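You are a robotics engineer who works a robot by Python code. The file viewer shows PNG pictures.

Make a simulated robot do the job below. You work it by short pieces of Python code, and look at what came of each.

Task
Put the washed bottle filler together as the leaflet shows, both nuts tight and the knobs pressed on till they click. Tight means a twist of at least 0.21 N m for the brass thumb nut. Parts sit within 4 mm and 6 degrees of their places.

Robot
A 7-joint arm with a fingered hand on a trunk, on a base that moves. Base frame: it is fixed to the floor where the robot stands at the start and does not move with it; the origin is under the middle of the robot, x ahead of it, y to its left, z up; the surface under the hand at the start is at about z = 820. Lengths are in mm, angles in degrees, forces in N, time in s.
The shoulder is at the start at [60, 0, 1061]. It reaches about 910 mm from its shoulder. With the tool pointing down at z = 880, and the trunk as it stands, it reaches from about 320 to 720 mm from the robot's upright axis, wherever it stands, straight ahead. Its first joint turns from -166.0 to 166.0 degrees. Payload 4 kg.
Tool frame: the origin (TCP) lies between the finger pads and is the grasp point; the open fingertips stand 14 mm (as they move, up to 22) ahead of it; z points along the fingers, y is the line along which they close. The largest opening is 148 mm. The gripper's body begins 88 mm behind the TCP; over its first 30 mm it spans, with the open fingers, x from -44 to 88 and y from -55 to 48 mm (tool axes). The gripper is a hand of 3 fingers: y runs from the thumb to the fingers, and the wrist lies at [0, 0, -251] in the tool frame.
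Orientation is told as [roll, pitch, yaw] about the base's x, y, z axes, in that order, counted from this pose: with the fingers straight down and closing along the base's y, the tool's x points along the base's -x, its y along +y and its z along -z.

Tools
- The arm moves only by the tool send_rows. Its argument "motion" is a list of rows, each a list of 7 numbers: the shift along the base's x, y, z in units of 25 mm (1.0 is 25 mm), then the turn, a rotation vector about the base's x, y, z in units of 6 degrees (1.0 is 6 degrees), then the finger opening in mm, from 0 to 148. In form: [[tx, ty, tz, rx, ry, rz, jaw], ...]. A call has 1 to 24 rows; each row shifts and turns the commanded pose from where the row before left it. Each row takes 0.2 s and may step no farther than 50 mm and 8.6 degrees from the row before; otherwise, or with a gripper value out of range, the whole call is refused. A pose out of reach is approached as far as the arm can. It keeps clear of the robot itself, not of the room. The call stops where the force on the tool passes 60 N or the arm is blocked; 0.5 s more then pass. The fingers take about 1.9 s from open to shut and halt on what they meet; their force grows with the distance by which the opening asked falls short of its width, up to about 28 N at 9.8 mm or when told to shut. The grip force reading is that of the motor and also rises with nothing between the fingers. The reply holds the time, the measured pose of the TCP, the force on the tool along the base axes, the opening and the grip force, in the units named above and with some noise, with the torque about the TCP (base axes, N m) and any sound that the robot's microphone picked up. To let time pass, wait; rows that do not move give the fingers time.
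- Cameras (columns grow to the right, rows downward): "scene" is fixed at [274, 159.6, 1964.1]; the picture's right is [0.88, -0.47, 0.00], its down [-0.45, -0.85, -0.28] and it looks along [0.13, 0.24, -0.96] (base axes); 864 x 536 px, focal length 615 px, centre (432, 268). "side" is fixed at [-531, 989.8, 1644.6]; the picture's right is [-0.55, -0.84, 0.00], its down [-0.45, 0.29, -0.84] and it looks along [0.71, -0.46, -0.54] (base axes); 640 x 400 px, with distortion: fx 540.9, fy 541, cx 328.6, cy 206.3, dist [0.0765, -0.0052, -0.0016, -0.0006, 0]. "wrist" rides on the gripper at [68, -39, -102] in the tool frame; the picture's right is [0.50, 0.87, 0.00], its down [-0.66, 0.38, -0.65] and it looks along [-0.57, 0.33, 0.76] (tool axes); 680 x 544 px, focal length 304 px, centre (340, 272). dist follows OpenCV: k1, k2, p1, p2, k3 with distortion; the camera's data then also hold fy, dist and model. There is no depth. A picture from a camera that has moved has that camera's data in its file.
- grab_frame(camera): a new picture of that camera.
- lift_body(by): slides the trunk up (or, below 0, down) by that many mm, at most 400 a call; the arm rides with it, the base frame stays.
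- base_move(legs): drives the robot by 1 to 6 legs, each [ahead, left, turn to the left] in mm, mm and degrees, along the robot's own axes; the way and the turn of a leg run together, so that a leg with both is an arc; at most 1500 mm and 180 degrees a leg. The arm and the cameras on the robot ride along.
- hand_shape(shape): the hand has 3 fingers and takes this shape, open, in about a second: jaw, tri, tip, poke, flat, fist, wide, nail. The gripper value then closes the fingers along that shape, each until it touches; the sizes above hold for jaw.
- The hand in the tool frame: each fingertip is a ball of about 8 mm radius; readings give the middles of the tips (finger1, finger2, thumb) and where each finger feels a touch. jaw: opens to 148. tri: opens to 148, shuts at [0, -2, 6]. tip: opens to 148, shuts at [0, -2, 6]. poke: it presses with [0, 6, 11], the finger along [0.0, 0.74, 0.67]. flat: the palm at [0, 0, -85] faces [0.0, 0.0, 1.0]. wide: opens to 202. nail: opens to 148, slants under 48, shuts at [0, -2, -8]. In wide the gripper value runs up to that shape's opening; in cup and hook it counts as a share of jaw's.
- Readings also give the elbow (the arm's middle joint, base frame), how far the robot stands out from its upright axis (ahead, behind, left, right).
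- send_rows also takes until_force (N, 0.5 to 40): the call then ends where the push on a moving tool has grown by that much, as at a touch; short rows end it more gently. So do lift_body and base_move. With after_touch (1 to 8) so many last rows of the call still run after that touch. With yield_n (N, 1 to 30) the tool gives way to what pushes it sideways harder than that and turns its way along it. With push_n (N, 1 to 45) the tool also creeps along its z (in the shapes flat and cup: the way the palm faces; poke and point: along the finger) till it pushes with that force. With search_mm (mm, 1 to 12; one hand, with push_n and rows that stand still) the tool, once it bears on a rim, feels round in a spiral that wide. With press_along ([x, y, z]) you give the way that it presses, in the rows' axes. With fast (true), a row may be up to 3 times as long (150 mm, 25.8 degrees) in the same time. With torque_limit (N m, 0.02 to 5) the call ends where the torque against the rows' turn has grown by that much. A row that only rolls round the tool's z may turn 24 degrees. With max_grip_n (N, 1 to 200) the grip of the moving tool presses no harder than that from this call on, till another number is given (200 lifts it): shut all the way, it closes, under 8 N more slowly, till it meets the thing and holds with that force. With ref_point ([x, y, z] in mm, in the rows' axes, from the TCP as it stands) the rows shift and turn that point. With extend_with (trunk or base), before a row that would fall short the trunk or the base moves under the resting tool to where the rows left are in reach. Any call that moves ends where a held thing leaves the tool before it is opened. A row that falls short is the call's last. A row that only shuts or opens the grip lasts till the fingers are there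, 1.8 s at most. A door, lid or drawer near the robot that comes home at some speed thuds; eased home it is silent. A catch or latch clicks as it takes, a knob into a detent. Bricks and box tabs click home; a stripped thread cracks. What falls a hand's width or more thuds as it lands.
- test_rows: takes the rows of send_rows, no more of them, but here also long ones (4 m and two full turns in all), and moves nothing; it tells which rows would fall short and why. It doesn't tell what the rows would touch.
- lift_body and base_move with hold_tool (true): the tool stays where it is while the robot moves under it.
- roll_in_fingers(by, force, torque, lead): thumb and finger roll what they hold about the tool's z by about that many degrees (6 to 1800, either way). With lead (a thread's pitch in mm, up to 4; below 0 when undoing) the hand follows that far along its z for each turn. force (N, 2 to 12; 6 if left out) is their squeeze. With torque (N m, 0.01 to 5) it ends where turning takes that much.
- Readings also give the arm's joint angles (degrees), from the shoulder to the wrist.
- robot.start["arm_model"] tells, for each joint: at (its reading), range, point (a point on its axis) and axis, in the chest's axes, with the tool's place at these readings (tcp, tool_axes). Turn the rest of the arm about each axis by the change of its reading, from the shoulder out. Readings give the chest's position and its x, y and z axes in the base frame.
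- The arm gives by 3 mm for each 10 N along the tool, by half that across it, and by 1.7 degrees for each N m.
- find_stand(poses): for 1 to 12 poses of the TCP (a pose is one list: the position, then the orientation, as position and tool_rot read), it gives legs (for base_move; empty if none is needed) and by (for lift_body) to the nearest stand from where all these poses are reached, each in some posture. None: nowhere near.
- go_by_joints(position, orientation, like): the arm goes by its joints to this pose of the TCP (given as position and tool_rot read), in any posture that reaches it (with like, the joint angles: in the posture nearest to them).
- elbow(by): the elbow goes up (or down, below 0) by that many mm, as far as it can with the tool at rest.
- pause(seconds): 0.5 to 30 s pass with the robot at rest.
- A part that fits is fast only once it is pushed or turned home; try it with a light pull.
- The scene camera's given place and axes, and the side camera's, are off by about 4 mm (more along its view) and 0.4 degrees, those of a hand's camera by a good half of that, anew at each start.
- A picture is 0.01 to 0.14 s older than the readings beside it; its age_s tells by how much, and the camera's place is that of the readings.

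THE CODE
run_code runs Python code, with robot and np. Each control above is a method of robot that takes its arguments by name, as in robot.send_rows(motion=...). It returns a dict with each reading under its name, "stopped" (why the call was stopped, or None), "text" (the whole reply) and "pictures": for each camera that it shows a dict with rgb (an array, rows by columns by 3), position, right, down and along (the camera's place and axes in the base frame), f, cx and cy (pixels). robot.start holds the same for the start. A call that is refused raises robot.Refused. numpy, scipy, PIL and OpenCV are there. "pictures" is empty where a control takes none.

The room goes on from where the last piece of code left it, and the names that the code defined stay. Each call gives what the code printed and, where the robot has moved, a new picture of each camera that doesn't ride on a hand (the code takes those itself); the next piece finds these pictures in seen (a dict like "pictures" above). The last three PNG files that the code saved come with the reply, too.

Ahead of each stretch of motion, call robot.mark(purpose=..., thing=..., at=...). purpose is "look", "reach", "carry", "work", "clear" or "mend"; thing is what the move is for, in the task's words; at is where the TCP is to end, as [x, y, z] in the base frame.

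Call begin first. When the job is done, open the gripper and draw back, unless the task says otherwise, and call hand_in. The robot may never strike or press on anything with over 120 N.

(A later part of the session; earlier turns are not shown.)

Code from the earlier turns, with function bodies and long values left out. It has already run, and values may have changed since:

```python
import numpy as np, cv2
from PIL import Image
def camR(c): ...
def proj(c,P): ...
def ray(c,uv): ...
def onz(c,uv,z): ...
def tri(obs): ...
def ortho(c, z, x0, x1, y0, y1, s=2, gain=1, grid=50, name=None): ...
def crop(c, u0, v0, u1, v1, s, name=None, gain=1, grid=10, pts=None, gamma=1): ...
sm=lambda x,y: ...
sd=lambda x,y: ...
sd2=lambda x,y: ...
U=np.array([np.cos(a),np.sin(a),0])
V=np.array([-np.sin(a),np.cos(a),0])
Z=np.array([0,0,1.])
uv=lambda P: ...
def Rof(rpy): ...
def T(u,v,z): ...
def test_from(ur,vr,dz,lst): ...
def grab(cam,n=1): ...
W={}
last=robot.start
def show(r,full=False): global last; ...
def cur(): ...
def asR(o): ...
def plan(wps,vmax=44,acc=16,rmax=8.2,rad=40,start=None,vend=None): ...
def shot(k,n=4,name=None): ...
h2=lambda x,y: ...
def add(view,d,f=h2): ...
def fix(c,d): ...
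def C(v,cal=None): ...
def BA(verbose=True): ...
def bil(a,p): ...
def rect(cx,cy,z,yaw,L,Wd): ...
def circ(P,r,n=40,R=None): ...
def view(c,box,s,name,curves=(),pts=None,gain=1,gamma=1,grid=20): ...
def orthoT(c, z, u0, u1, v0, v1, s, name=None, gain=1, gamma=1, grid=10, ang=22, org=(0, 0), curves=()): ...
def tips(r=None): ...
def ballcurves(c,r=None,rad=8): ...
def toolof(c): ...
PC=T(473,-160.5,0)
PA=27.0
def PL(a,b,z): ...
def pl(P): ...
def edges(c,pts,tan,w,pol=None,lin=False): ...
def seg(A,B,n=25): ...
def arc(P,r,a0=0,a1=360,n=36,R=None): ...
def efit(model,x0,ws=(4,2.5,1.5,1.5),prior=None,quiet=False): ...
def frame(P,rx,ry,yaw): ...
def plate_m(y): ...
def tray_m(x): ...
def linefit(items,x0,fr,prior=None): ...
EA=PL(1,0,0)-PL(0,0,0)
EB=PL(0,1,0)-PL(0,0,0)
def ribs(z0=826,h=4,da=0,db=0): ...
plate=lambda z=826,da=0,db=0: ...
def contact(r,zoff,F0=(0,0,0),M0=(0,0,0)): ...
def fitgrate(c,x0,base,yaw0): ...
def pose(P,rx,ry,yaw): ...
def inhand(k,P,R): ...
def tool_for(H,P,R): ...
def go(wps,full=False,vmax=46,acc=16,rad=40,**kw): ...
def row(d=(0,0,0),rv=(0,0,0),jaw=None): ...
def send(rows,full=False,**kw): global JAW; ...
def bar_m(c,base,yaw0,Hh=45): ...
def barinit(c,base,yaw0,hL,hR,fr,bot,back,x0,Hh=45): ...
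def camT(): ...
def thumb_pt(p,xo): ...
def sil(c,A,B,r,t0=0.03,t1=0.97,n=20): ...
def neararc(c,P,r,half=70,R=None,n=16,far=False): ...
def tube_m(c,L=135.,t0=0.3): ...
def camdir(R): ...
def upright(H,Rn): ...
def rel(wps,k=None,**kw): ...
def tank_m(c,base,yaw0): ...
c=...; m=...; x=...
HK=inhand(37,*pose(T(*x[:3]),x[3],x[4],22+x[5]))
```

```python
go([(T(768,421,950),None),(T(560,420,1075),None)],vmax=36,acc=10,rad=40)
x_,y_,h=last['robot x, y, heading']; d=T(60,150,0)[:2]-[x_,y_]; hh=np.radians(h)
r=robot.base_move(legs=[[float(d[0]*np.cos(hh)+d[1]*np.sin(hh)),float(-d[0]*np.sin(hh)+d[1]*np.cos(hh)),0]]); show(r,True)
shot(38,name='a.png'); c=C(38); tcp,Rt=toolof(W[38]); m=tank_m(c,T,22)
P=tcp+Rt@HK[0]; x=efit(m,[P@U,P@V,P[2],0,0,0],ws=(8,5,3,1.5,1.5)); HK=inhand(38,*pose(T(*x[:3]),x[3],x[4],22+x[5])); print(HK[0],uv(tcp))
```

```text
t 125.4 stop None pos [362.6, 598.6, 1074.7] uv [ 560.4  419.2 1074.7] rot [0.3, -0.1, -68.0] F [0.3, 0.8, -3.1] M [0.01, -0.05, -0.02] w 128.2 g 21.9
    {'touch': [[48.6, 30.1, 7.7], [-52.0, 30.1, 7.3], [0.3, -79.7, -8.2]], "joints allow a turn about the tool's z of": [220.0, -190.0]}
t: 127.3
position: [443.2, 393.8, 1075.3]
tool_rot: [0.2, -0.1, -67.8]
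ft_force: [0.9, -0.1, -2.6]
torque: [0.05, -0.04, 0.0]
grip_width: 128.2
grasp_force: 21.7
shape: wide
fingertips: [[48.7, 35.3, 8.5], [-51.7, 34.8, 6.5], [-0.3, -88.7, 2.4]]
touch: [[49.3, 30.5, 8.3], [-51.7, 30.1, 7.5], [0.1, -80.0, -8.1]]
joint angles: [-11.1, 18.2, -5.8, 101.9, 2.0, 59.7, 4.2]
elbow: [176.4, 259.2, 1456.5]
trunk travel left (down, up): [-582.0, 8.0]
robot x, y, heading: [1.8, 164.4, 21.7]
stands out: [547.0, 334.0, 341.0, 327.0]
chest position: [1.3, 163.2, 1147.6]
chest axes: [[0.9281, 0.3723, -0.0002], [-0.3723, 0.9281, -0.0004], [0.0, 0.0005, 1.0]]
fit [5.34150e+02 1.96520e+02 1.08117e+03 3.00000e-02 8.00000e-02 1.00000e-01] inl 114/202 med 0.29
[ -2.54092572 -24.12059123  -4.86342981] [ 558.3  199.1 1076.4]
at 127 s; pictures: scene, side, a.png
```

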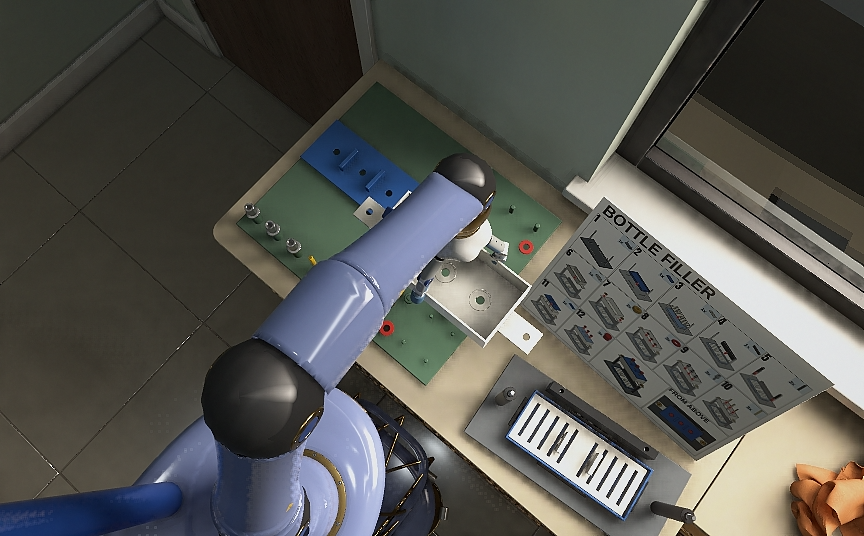

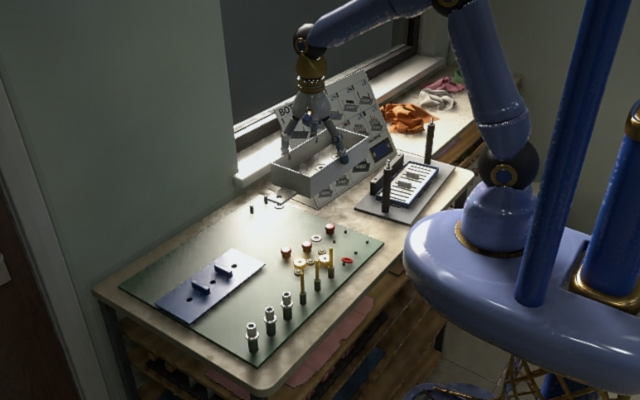

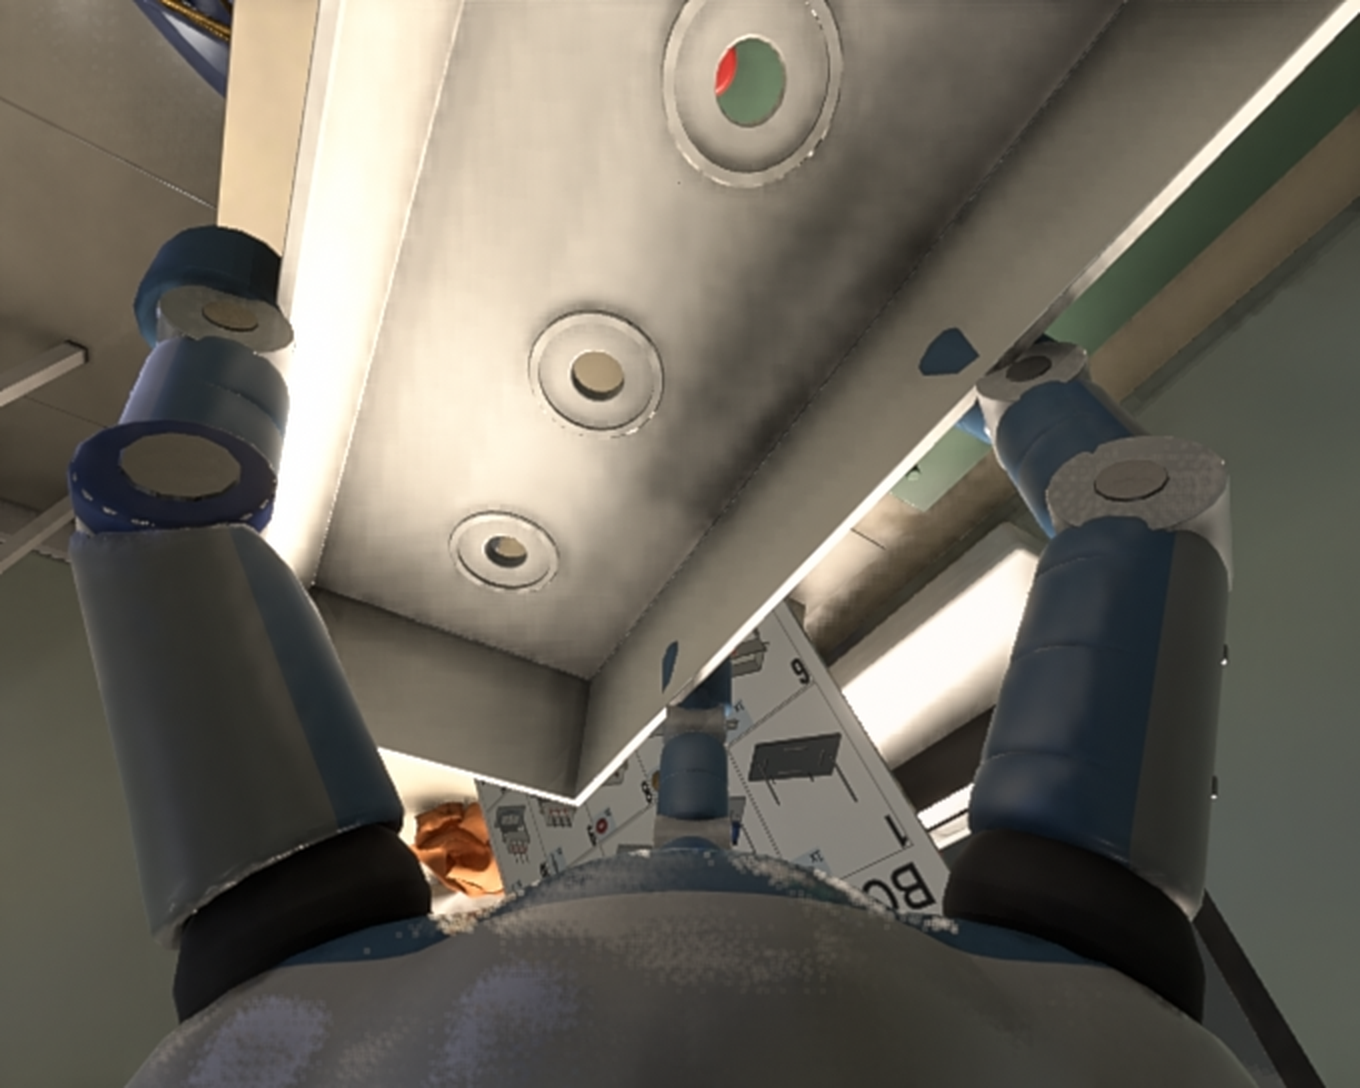

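```python
Sref=C(grab('scene',10)); Dref=C(grab('side',10))
p,R=tool_for(HK,*pose(PL(0.3,0,1050.5),0,0,27))
off=0.5*(cur()[0]-toolof(W[38])[0])
go([(p+off+Z*22,R),(p+off,R)],vmax=38,acc=10,rad=18)
shot(39,name='a.png'); c=C(39); tcp,Rt=toolof(W[39]); m=tank_m(c,PL,PA)
P=pl(tcp+Rt@HK[0]); x=efit(m,[*P,0,0,0],ws=(5,3,1.5,1.5)); print(pl(tcp),pl(cur()[0]))
S9=C(grab('scene',10)); D9=C(grab('side',10))
f=frame(PL(*x[:3]),x[3],x[4],PA+x[5])
ims=[]
for s in (1,-1):
    u_,v_=proj(S9,PL(0,s*160,995))[0]; box=(u_-22,v_-20,u_+22,v_+20)
    ims.append(np.vstack([view(Sref,box,18,None,curves=[circ(PL(0,s*160,988),3)],grid=5),view(S9,box,18,None,curves=[circ(f(0,s*160,-50),5.75),circ(PL(0,s*160,988),3)],grid=5)]))
h=min(i.shape[0] for i in ims); Image.fromarray(np.hstack([i[:h] for i in ims])).save('b.png')
view(D9,(355,85,460,190),12,'c.png',curves=[circ(f(0,s*160,-50),5.75) for s in (1,-1)]+[circ(PL(0,s*160,988),3) for s in (1,-1)])
```

```text
t 131.3 stop None pos [521.2, 38.6, 1045.3] uv [ 497.7 -159.5 1045.3] rot [0.4, 0.1, -63.0] F [-0.8, 0.4, -3.0] M [0.03, -0.01, 0.02] w 128.1 g 22.2
    {'touch': [[49.0, 31.4, 8.7], [-52.9, 30.6, 8.0], [0.3, -79.9, -7.7]], "joints allow a turn about the tool's z of": [260.0, -170.0]}
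fit [ 5.70000e-01 -1.81000e+00  1.04927e+03  2.90000e-01  1.00000e-01
  1.00000e-02] inl 116/202 med 0.30
[2.46400e+01 9.40000e-01 1.04464e+03] [  24.71   -1.11 1045.3 ]
at 131 s; pictures: scene, side, a.png, b.png, c.png
```

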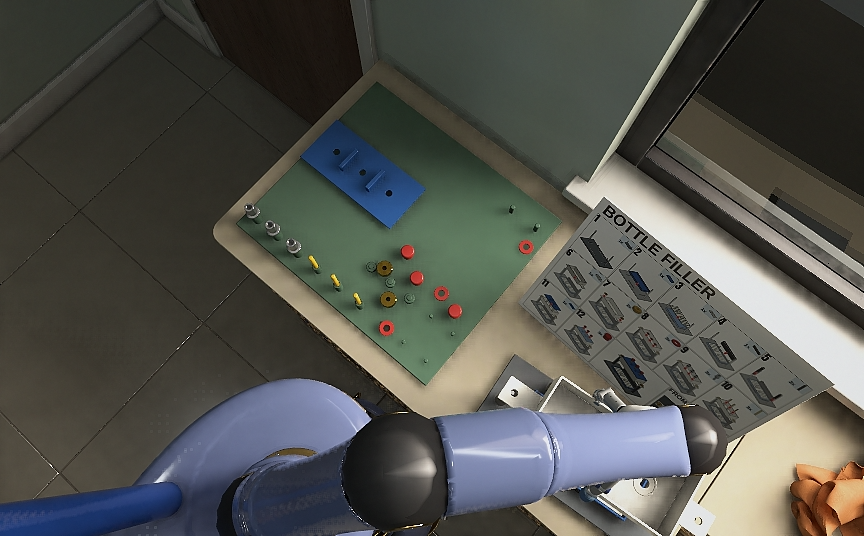

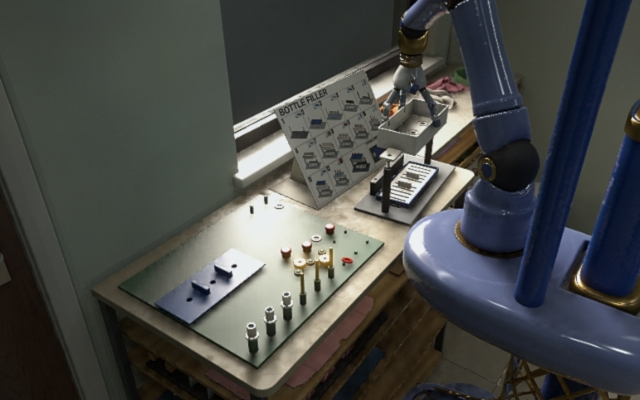

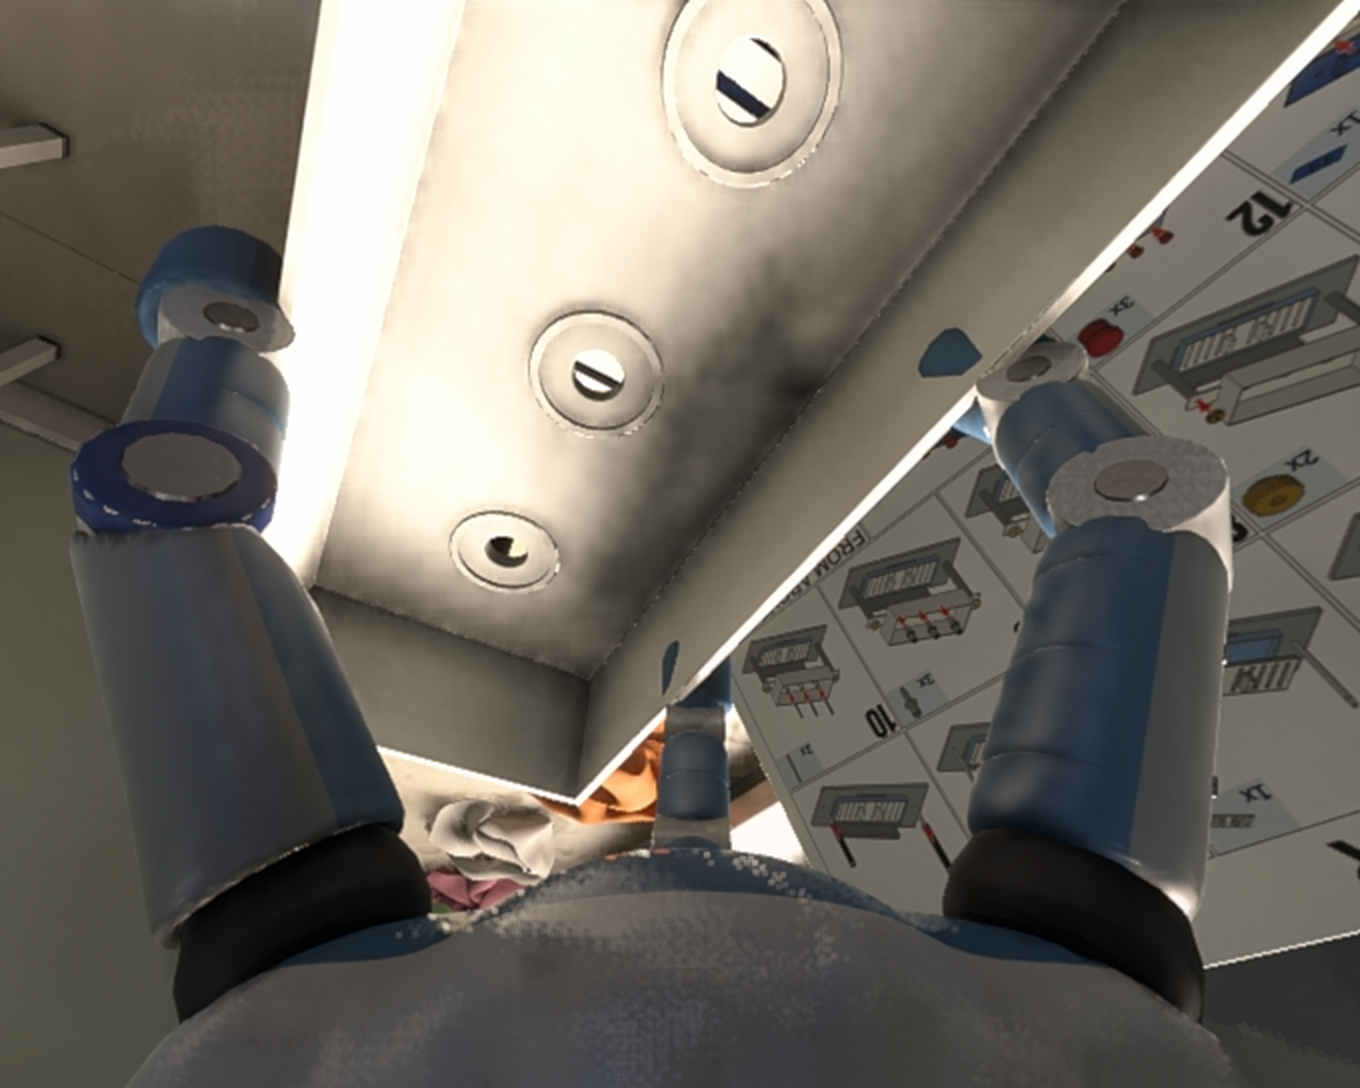

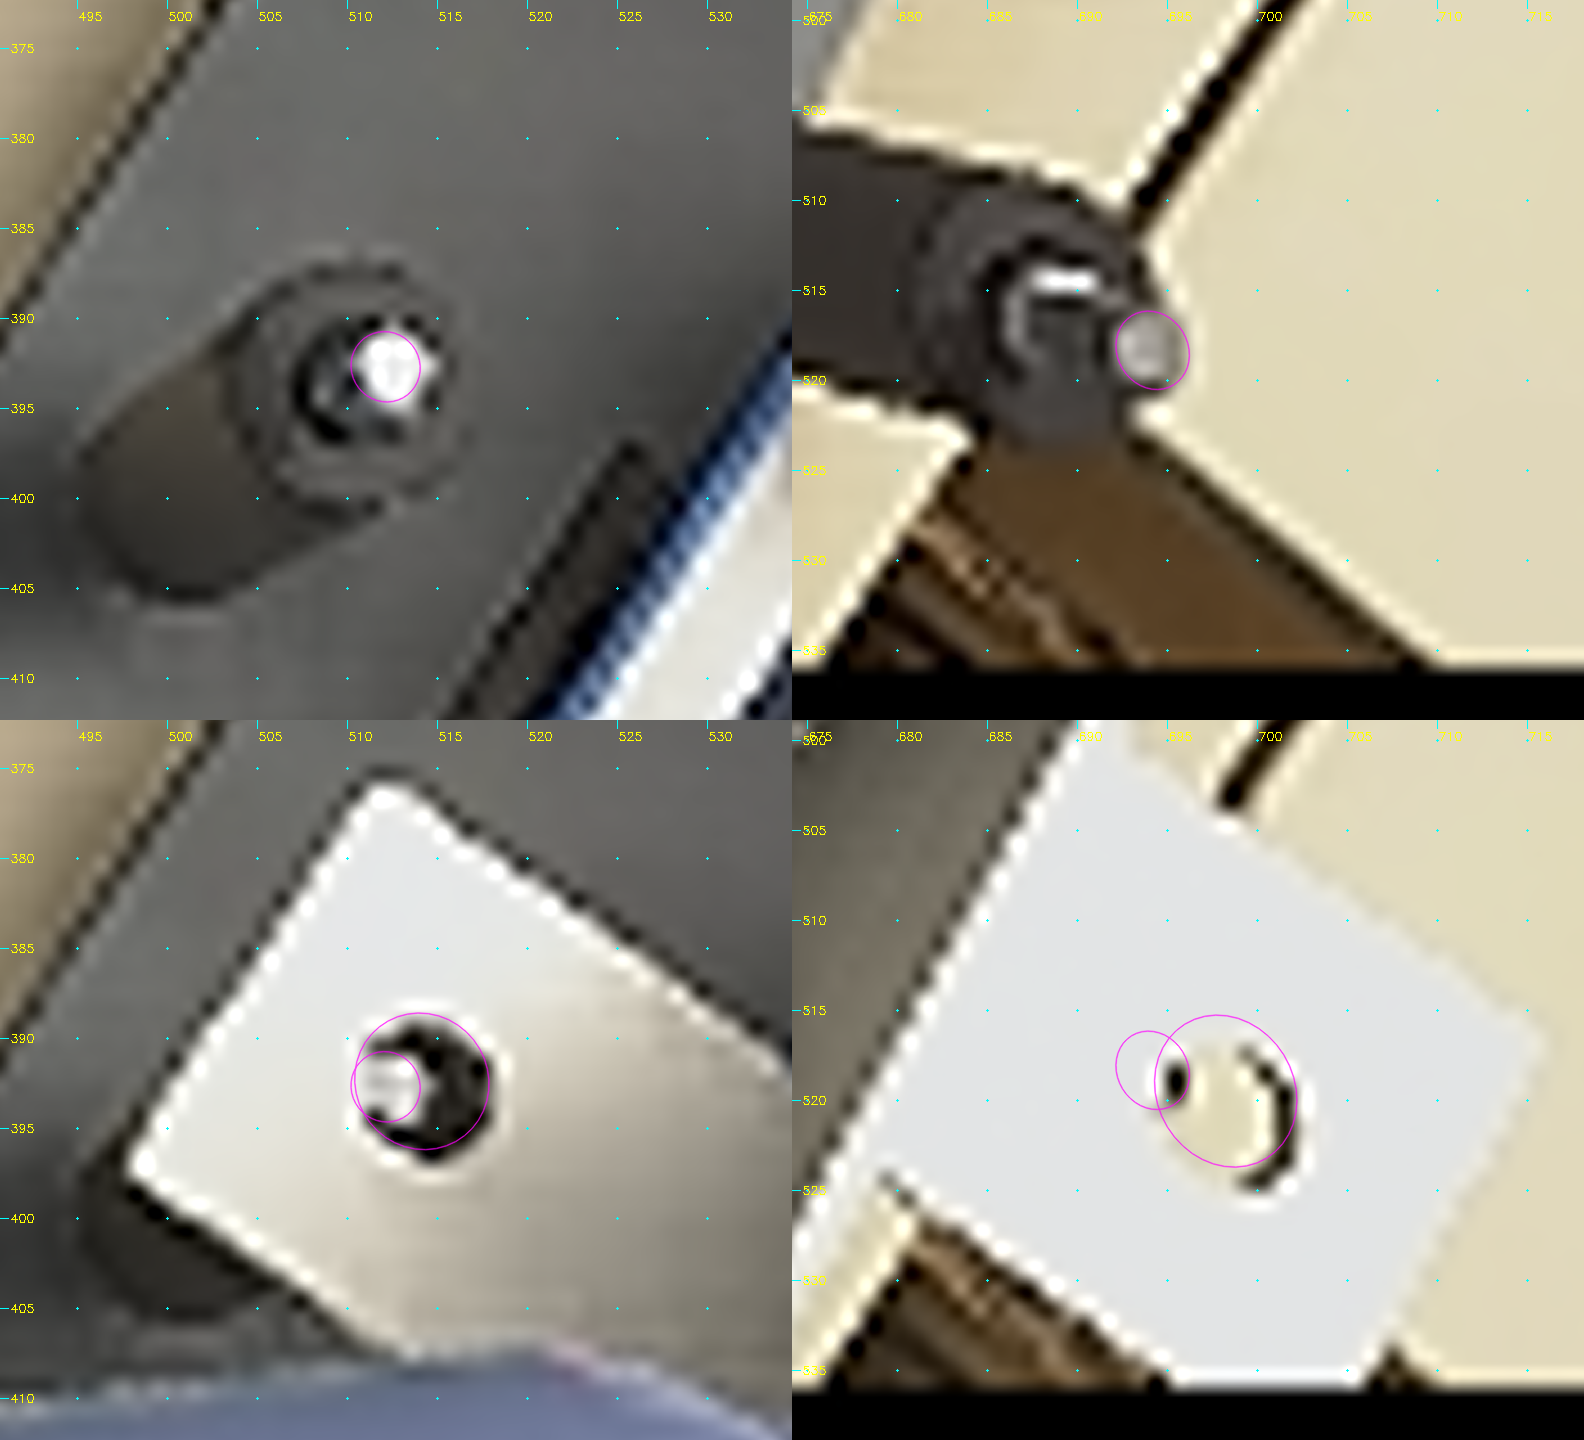

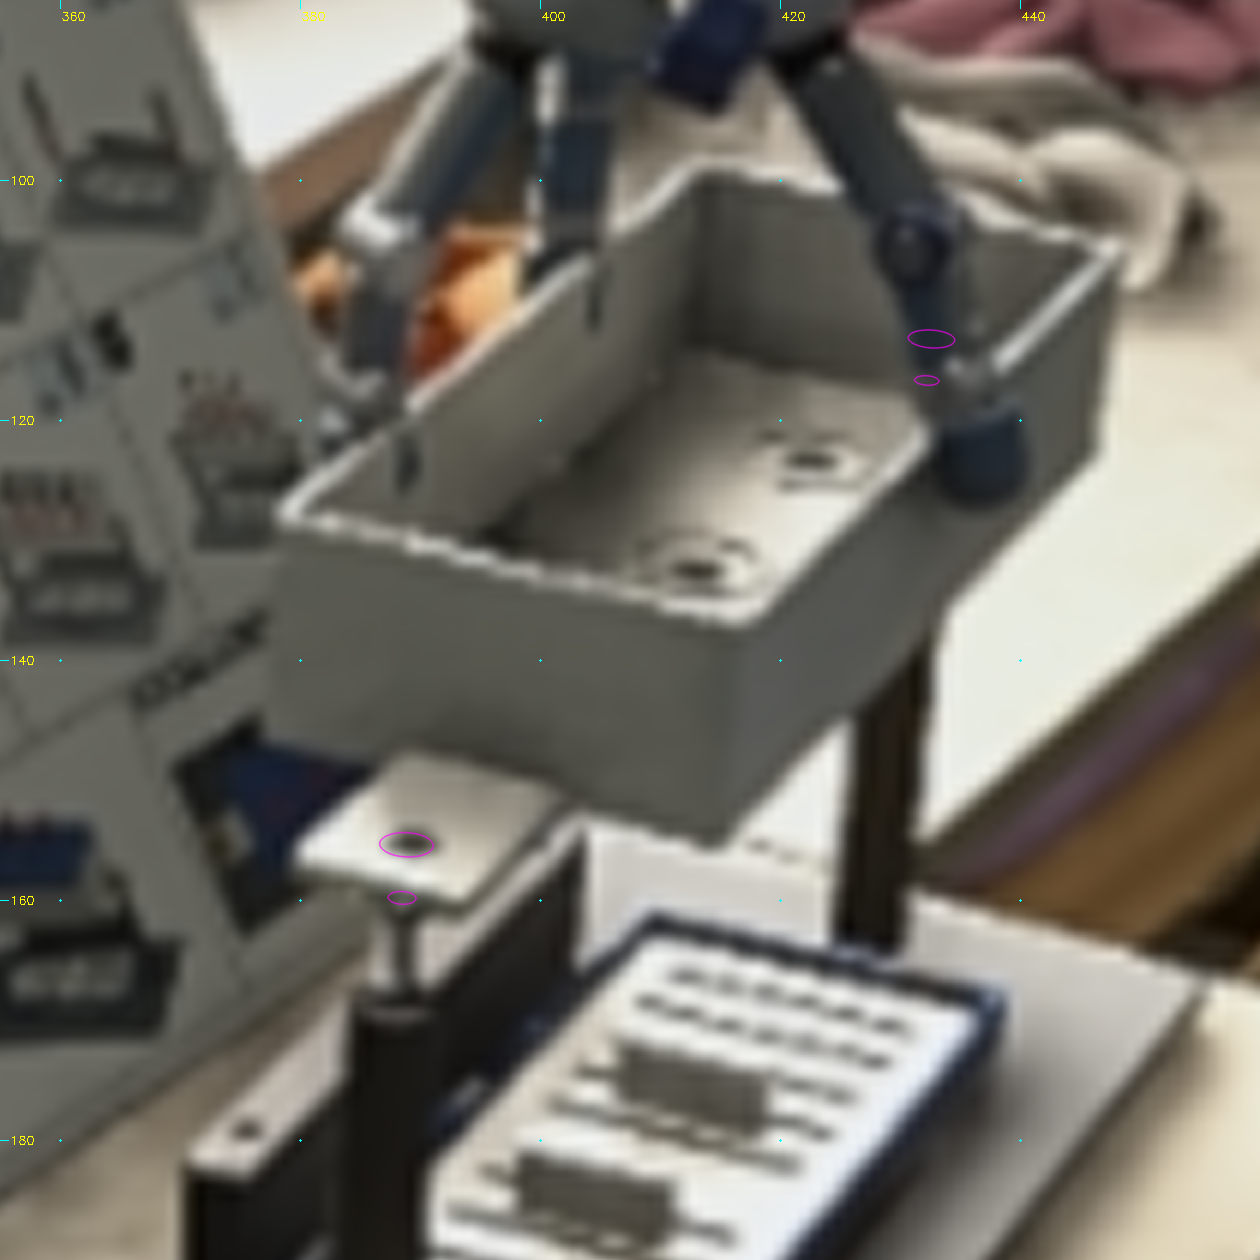

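```python
hL,hR=onz(S9,(514.5,393.0),999.3),onz(S9,(698.7,520.8),999.3)
pL,pR=onz(S9,(512.5,392.7),988),onz(S9,(693.8,518.2),988)
print(pl(hL),pl(hR),pl(pL),pl(pR))
d=(pL+pR-hL-hR)/2; d[2]=0
ang=lambda a,b:np.degrees(np.arctan2((a-b)[1],(a-b)[0]))
dy=ang(pL,pR)-ang(hL,hR); print(d@EA,d@EB,dy)
if np.linalg.norm(d)<5 and abs(dy)<1:
    ref=(hL+hR)/2-cur()[0]
    r=send([row(d,Z*dy-EA*0.25),row(-Z*3)]+[row(-Z*2)]*3+[row(-Z*4)]*4+[row(-Z*2)]*7,until_force=4,ref_point=[float(a) for a in ref],full=True)
    shot(40,name='a.png')
    crop(grab('side',8),355,85,460,190,12,'c.png');
```

```text
[1.4000e-01 1.5741e+02 9.9930e+02] [-8.3000e-01 -1.6264e+02  9.9930e+02] [3.7000e-01 1.5949e+02 9.8800e+02] [-1.7000e-01 -1.5947e+02  9.8800e+02]
0.4414078776082123 2.6290220471727577 0.07637018281097596
t: 134.1
position: [519.9, 42.9, 1018.1]
tool_rot: [0.4, 0.1, -63.0]
ft_force: [-0.8, 0.4, -2.0]
torque: [-0.01, -0.04, 0.01]
grip_width: 128.1
grasp_force: 22.3
shape: wide
fingertips: [[48.7, 35.3, 8.5], [-51.7, 34.8, 6.5], [-0.3, -88.7, 2.4]]
touch: [[49.2, 31.2, 7.6], [-51.5, 29.8, 6.3], [0.1, -80.0, -8.0]]
joint angles: [28.2, 30.1, -14.8, 95.0, 9.2, 55.9, -51.3]
elbow: [252.7, 157.7, 1420.6]
joints allow a turn about the tool's z of: [260.0, -170.0]
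trunk travel left (down, up): [-583.0, 7.0]
robot x, y, heading: [1.7, 164.7, 21.7]
stands out: [492.0, 334.0, 341.0, 376.0]
chest position: [1.3, 163.0, 1147.6]
chest axes: [[0.9281, 0.3723, -0.0001], [-0.3723, 0.9281, 0.0001], [0.0002, 0.0, 1.0]]
stopped in row 12: the force on the tool changed by as much as was asked; the commanded pose now lies on the row's line, as far along as the tool got
at 134 s; pictures: scene, side, a.png, c.png
```

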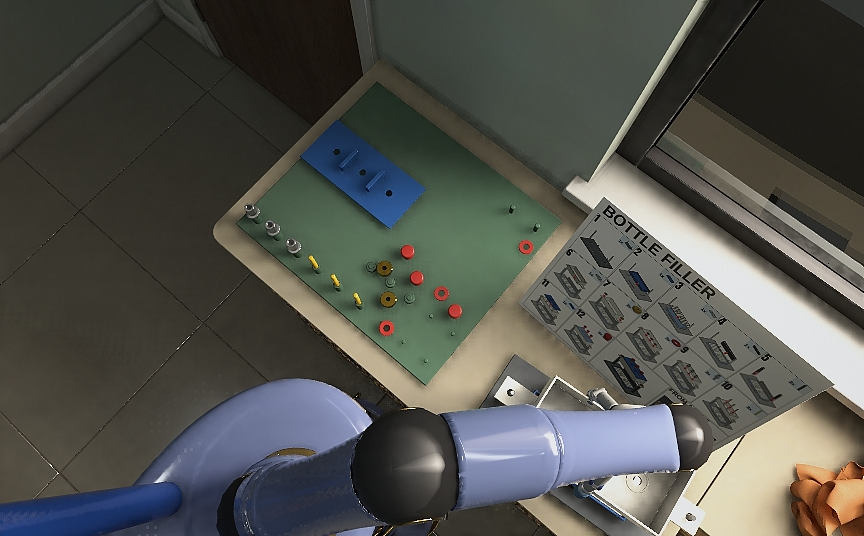

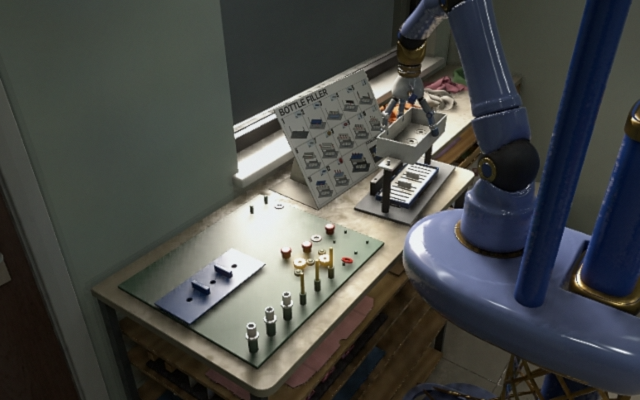

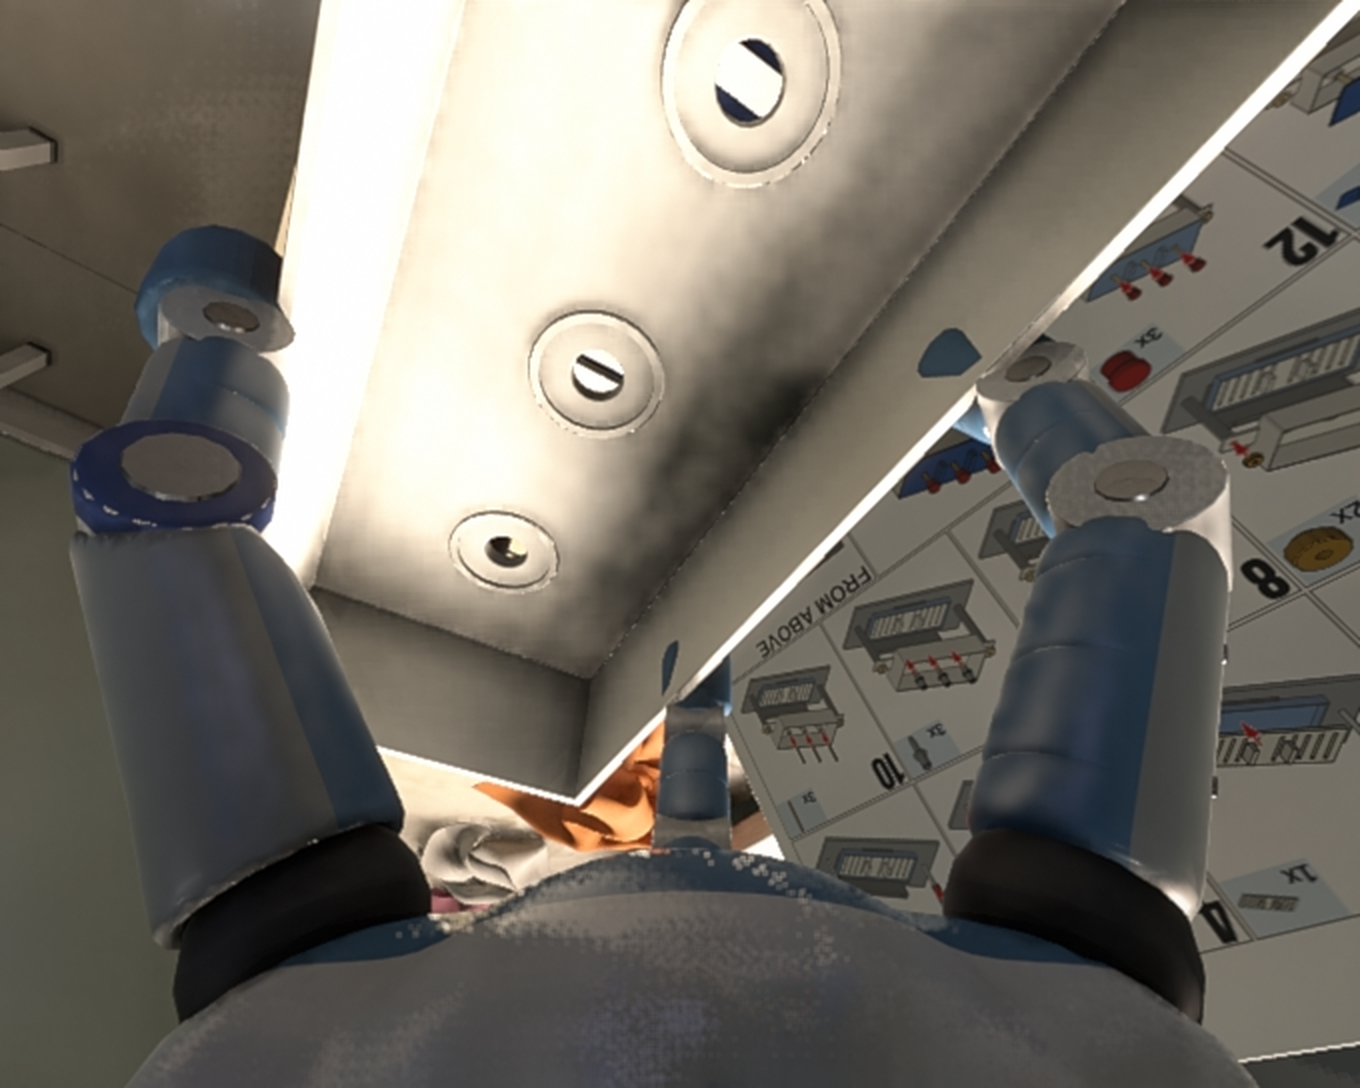

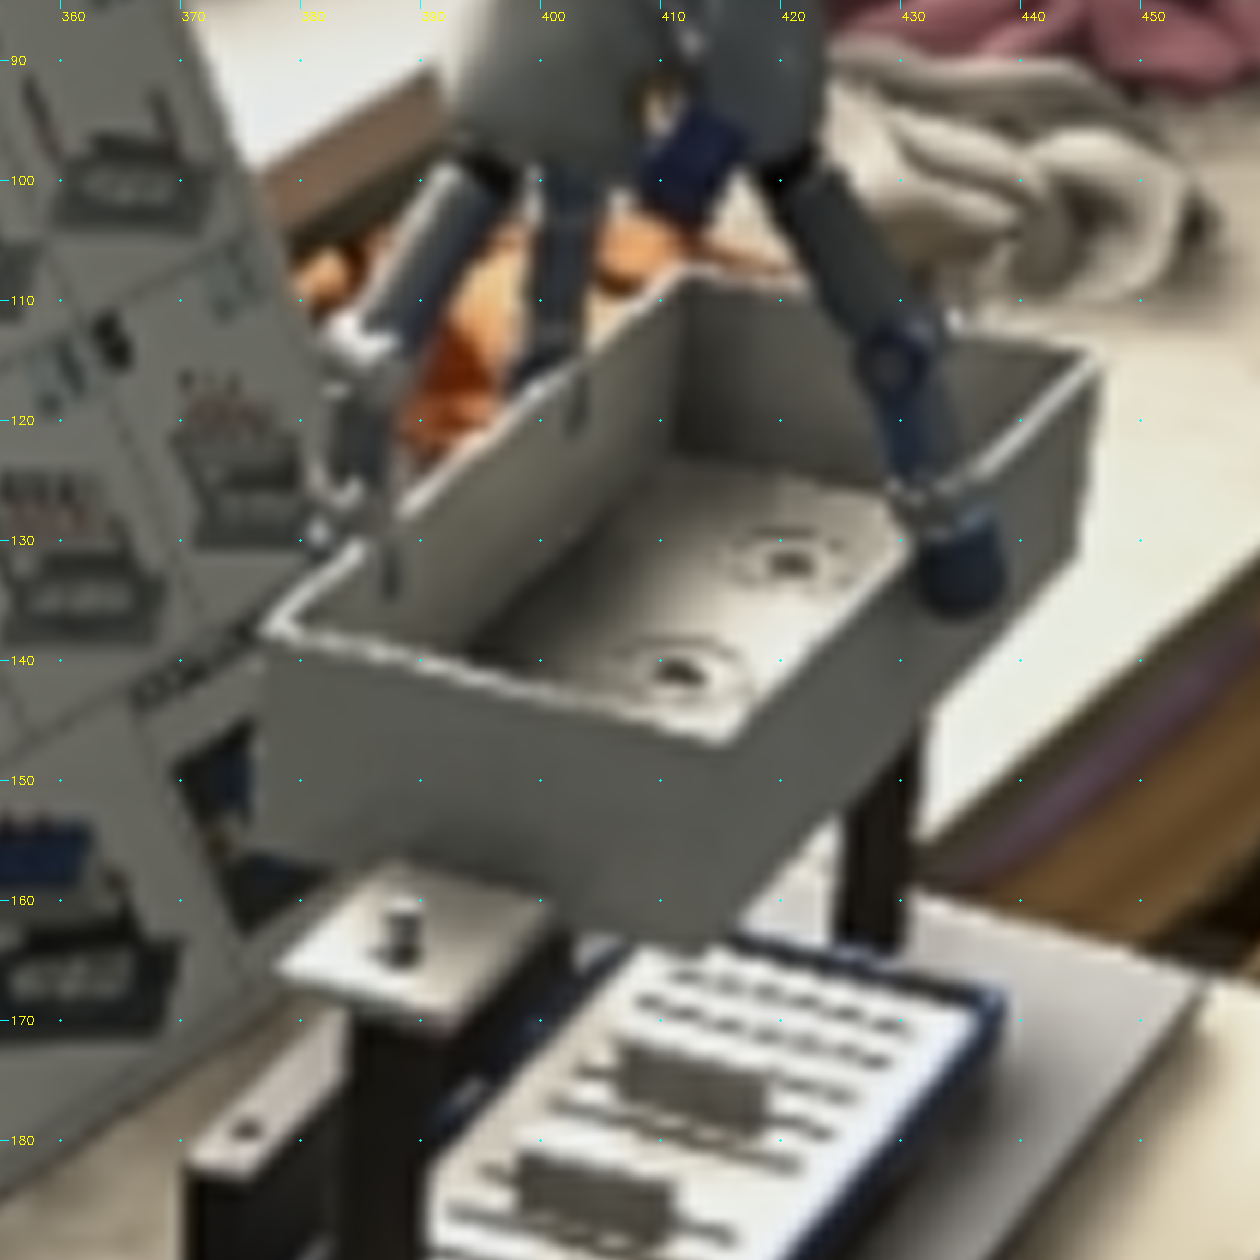

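```python
S9=C(grab('scene',12)); c=C(40); tcp,Rt=toolof(W[40]); m=tank_m(c,PL,PA)
P=pl(tcp+Rt@HK[0]); x=efit(m,[*P,0,0,0],ws=(5,3,1.5,1.5)); f=frame(PL(*x[:3]),x[3],x[4],PA+x[5]); print(pl(tcp),pl(cur()[0]))
ims=[]
for s in (1,-1):
    ims.append(orthoT(S9,x[2]-50,-28,28,s*160-28,s*160+28,14,None,ang=27,org=PC[:2],grid=5,curves=[circ(PL(0,s*160,0),5.75),rect(*PL(0,s*148.75,0)[:2],0,27,58.5,40)]))
Image.fromarray(np.hstack(ims)).save('a.png')
```

```text
fit [7.50000e-01 1.20000e+00 1.02453e+03 2.80000e-01 6.00000e-02 5.00000e-02] inl 122/202 med 0.32
[  24.83    4.12 1019.97] [  25.5     3.31 1018.1 ]
at 134 s; pictures: a.png
```

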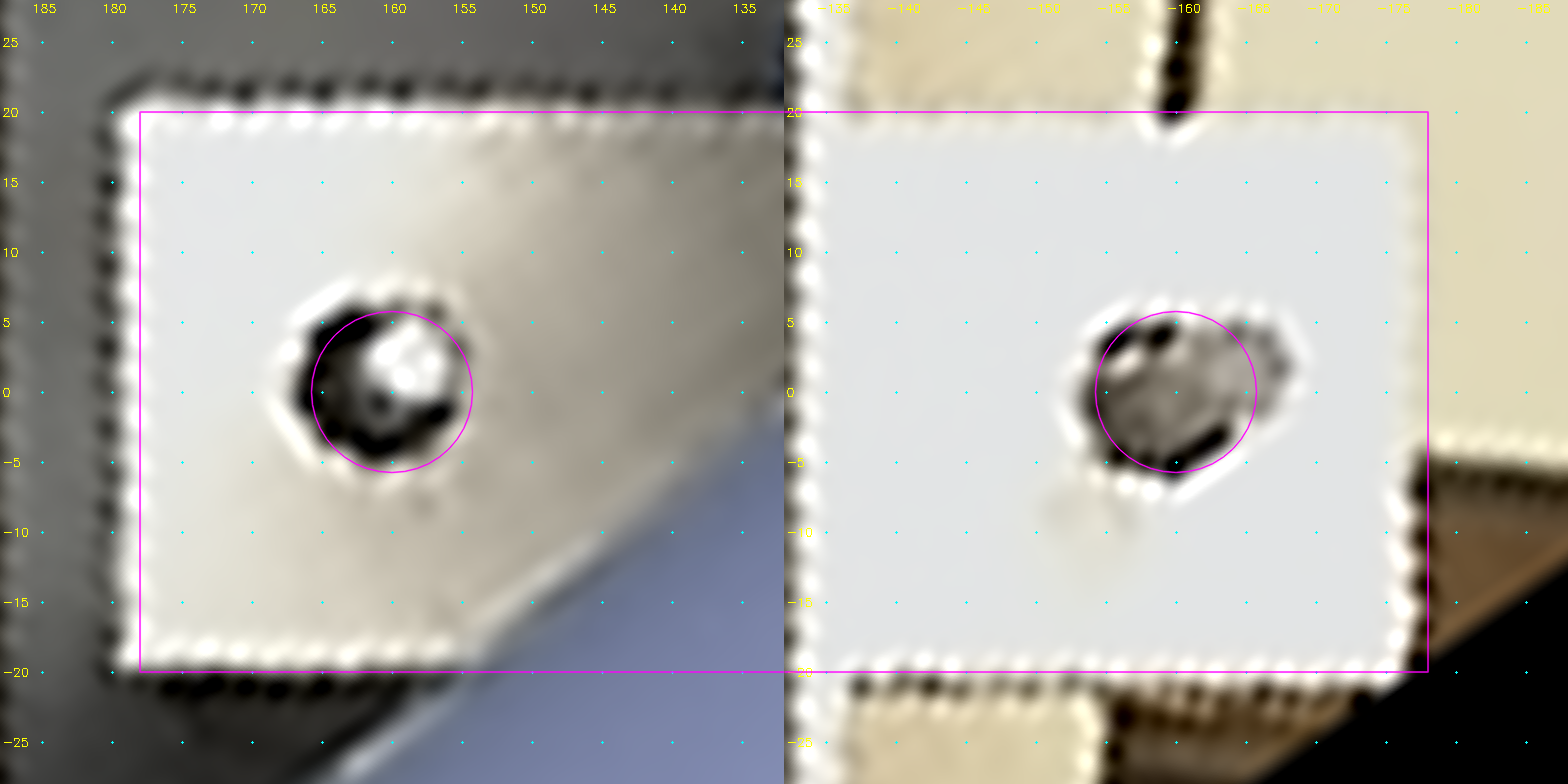

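```python
r=send([row(-EB*1.3-EA*0.2)]+[row(-Z*2)]*8,until_force=4,full=True)
shot(41); c=C(41); tcp,Rt=toolof(W[41]); P=pl(tcp+Rt@HK[0]); x=efit(tank_m(c,PL,PA),[*P,0,0,0],ws=(5,3,1.5,1.5))
crop(grab('side',8),355,95,460,200,12,'c.png',gamma=0.7);
```

```text
t: 135.8
position: [520.9, 42.4, 1012.7]
tool_rot: [0.3, 0.1, -63.0]
ft_force: [0.0, 0.4, -0.5]
torque: [-0.01, -0.01, 0.02]
grip_width: 128.1
grasp_force: 21.7
shape: wide
fingertips: [[48.7, 35.3, 8.5], [-51.7, 34.8, 6.5], [-0.3, -88.7, 2.4]]
touch: [[49.3, 29.6, 7.6], [-52.1, 29.7, 6.7], [-0.7, -79.9, -7.9]]
joint angles: [28.4, 30.7, -14.7, 95.0, 9.3, 55.3, -51.5]
elbow: [254.1, 154.5, 1420.2]
joints allow a turn about the tool's z of: [260.0, -170.0]
trunk travel left (down, up): [-583.0, 7.0]
robot x, y, heading: [1.7, 164.7, 21.7]
stands out: [493.0, 334.0, 341.0, 377.0]
chest position: [1.3, 163.0, 1147.6]
chest axes: [[0.9281, 0.3723, -0.0002], [-0.3723, 0.9281, 0.0001], [0.0002, 0.0, 1.0]]
stopped in row 6: the force on the tool changed by as much as was asked; the commanded pose now lies on the row's line, as far along as the tool got
fit [ 8.1000e-01  5.2000e-01  1.0185e+03  1.8000e-01  2.4000e-01 -0.0000e+00] inl 123/202 med 0.27
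at 136 s; pictures: scene, side, c.png
```

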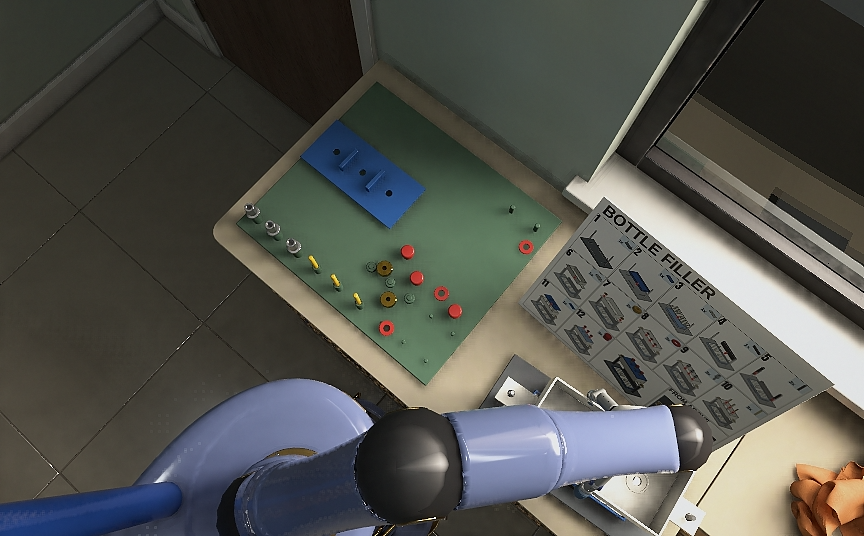

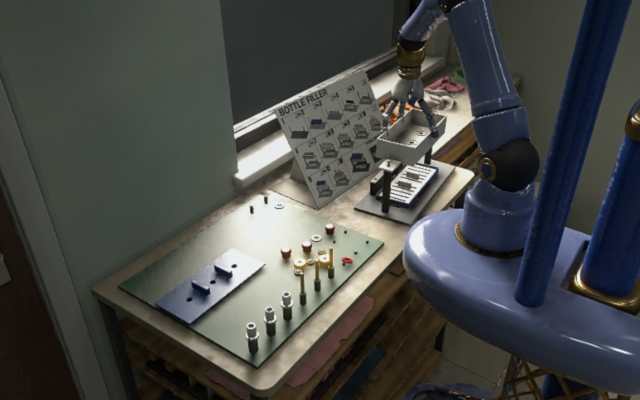

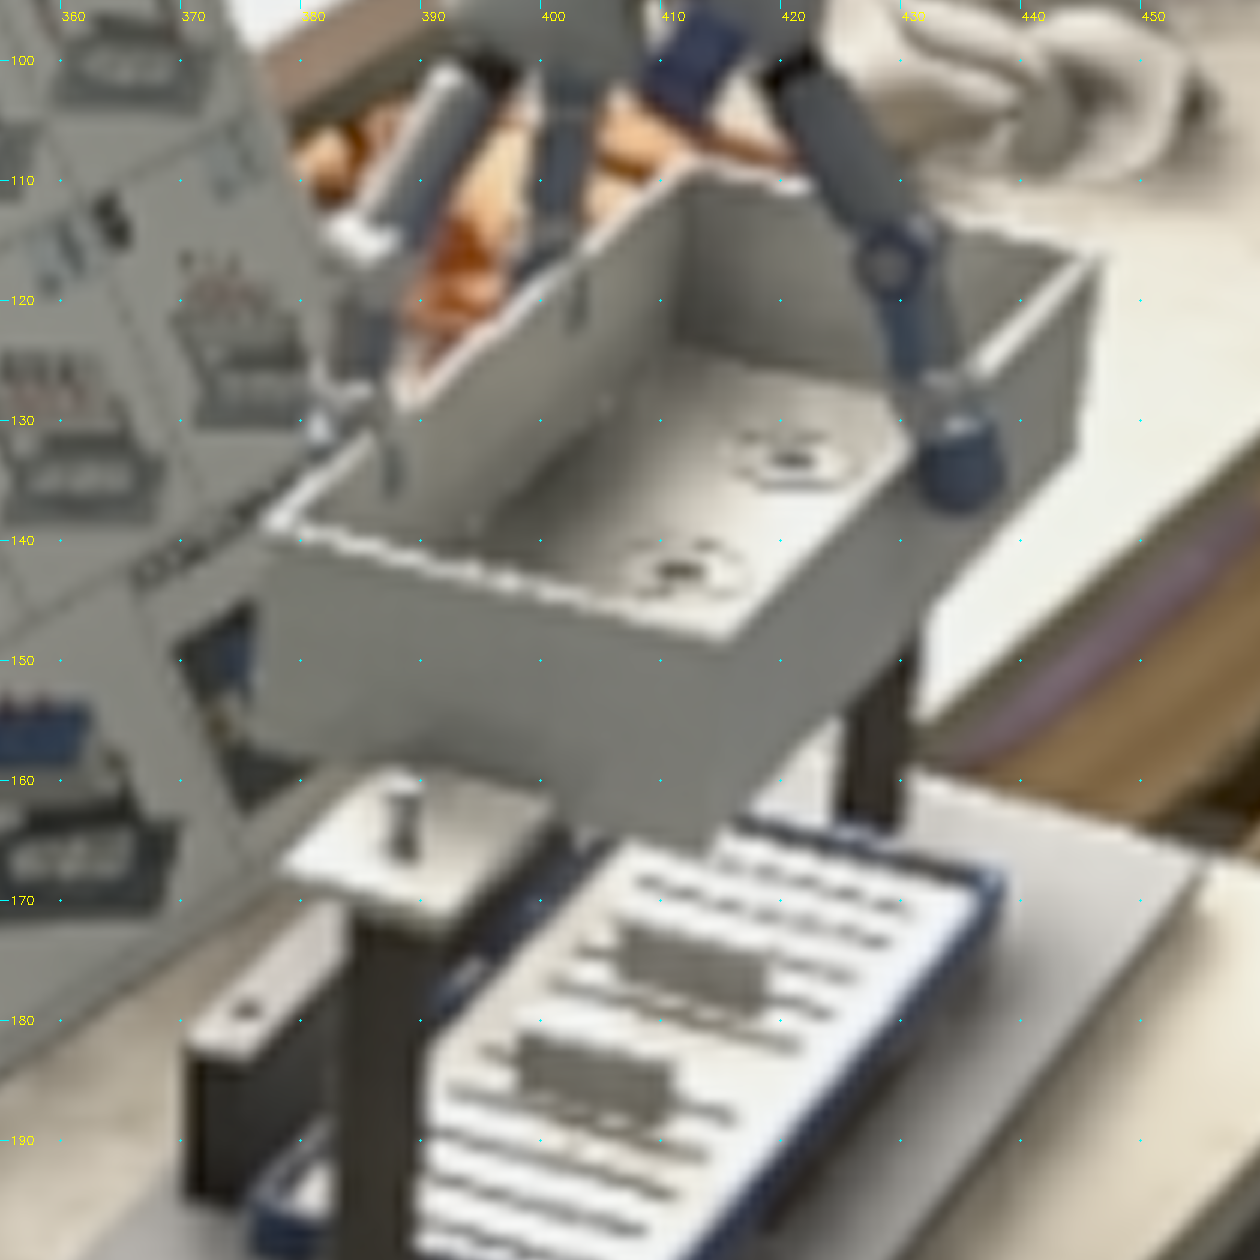

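```python
ims=[orthoT(C(34),838,400,590,140,350,5,None,gamma=0.8),orthoT(C('S'),838,400,590,140,350,5,None,gamma=0.8)]
Image.fromarray(ims[0]).save('a.png'); Image.fromarray(ims[1]).save('b.png')
a1=view(C(20),(10,435,75,500),13,None,grid=5,pts=[PL(0,-160,z) for z in range(962,992,2)])
a2=view(C(28),(315,275,380,340),13,None,grid=5,pts=[PL(1.5,159.5,z) for z in range(962,992,2)])
Image.fromarray(np.hstack([a1,a2])).save('c.png')
```

```text
at 136 s; pictures: a.png, b.png, c.png
```

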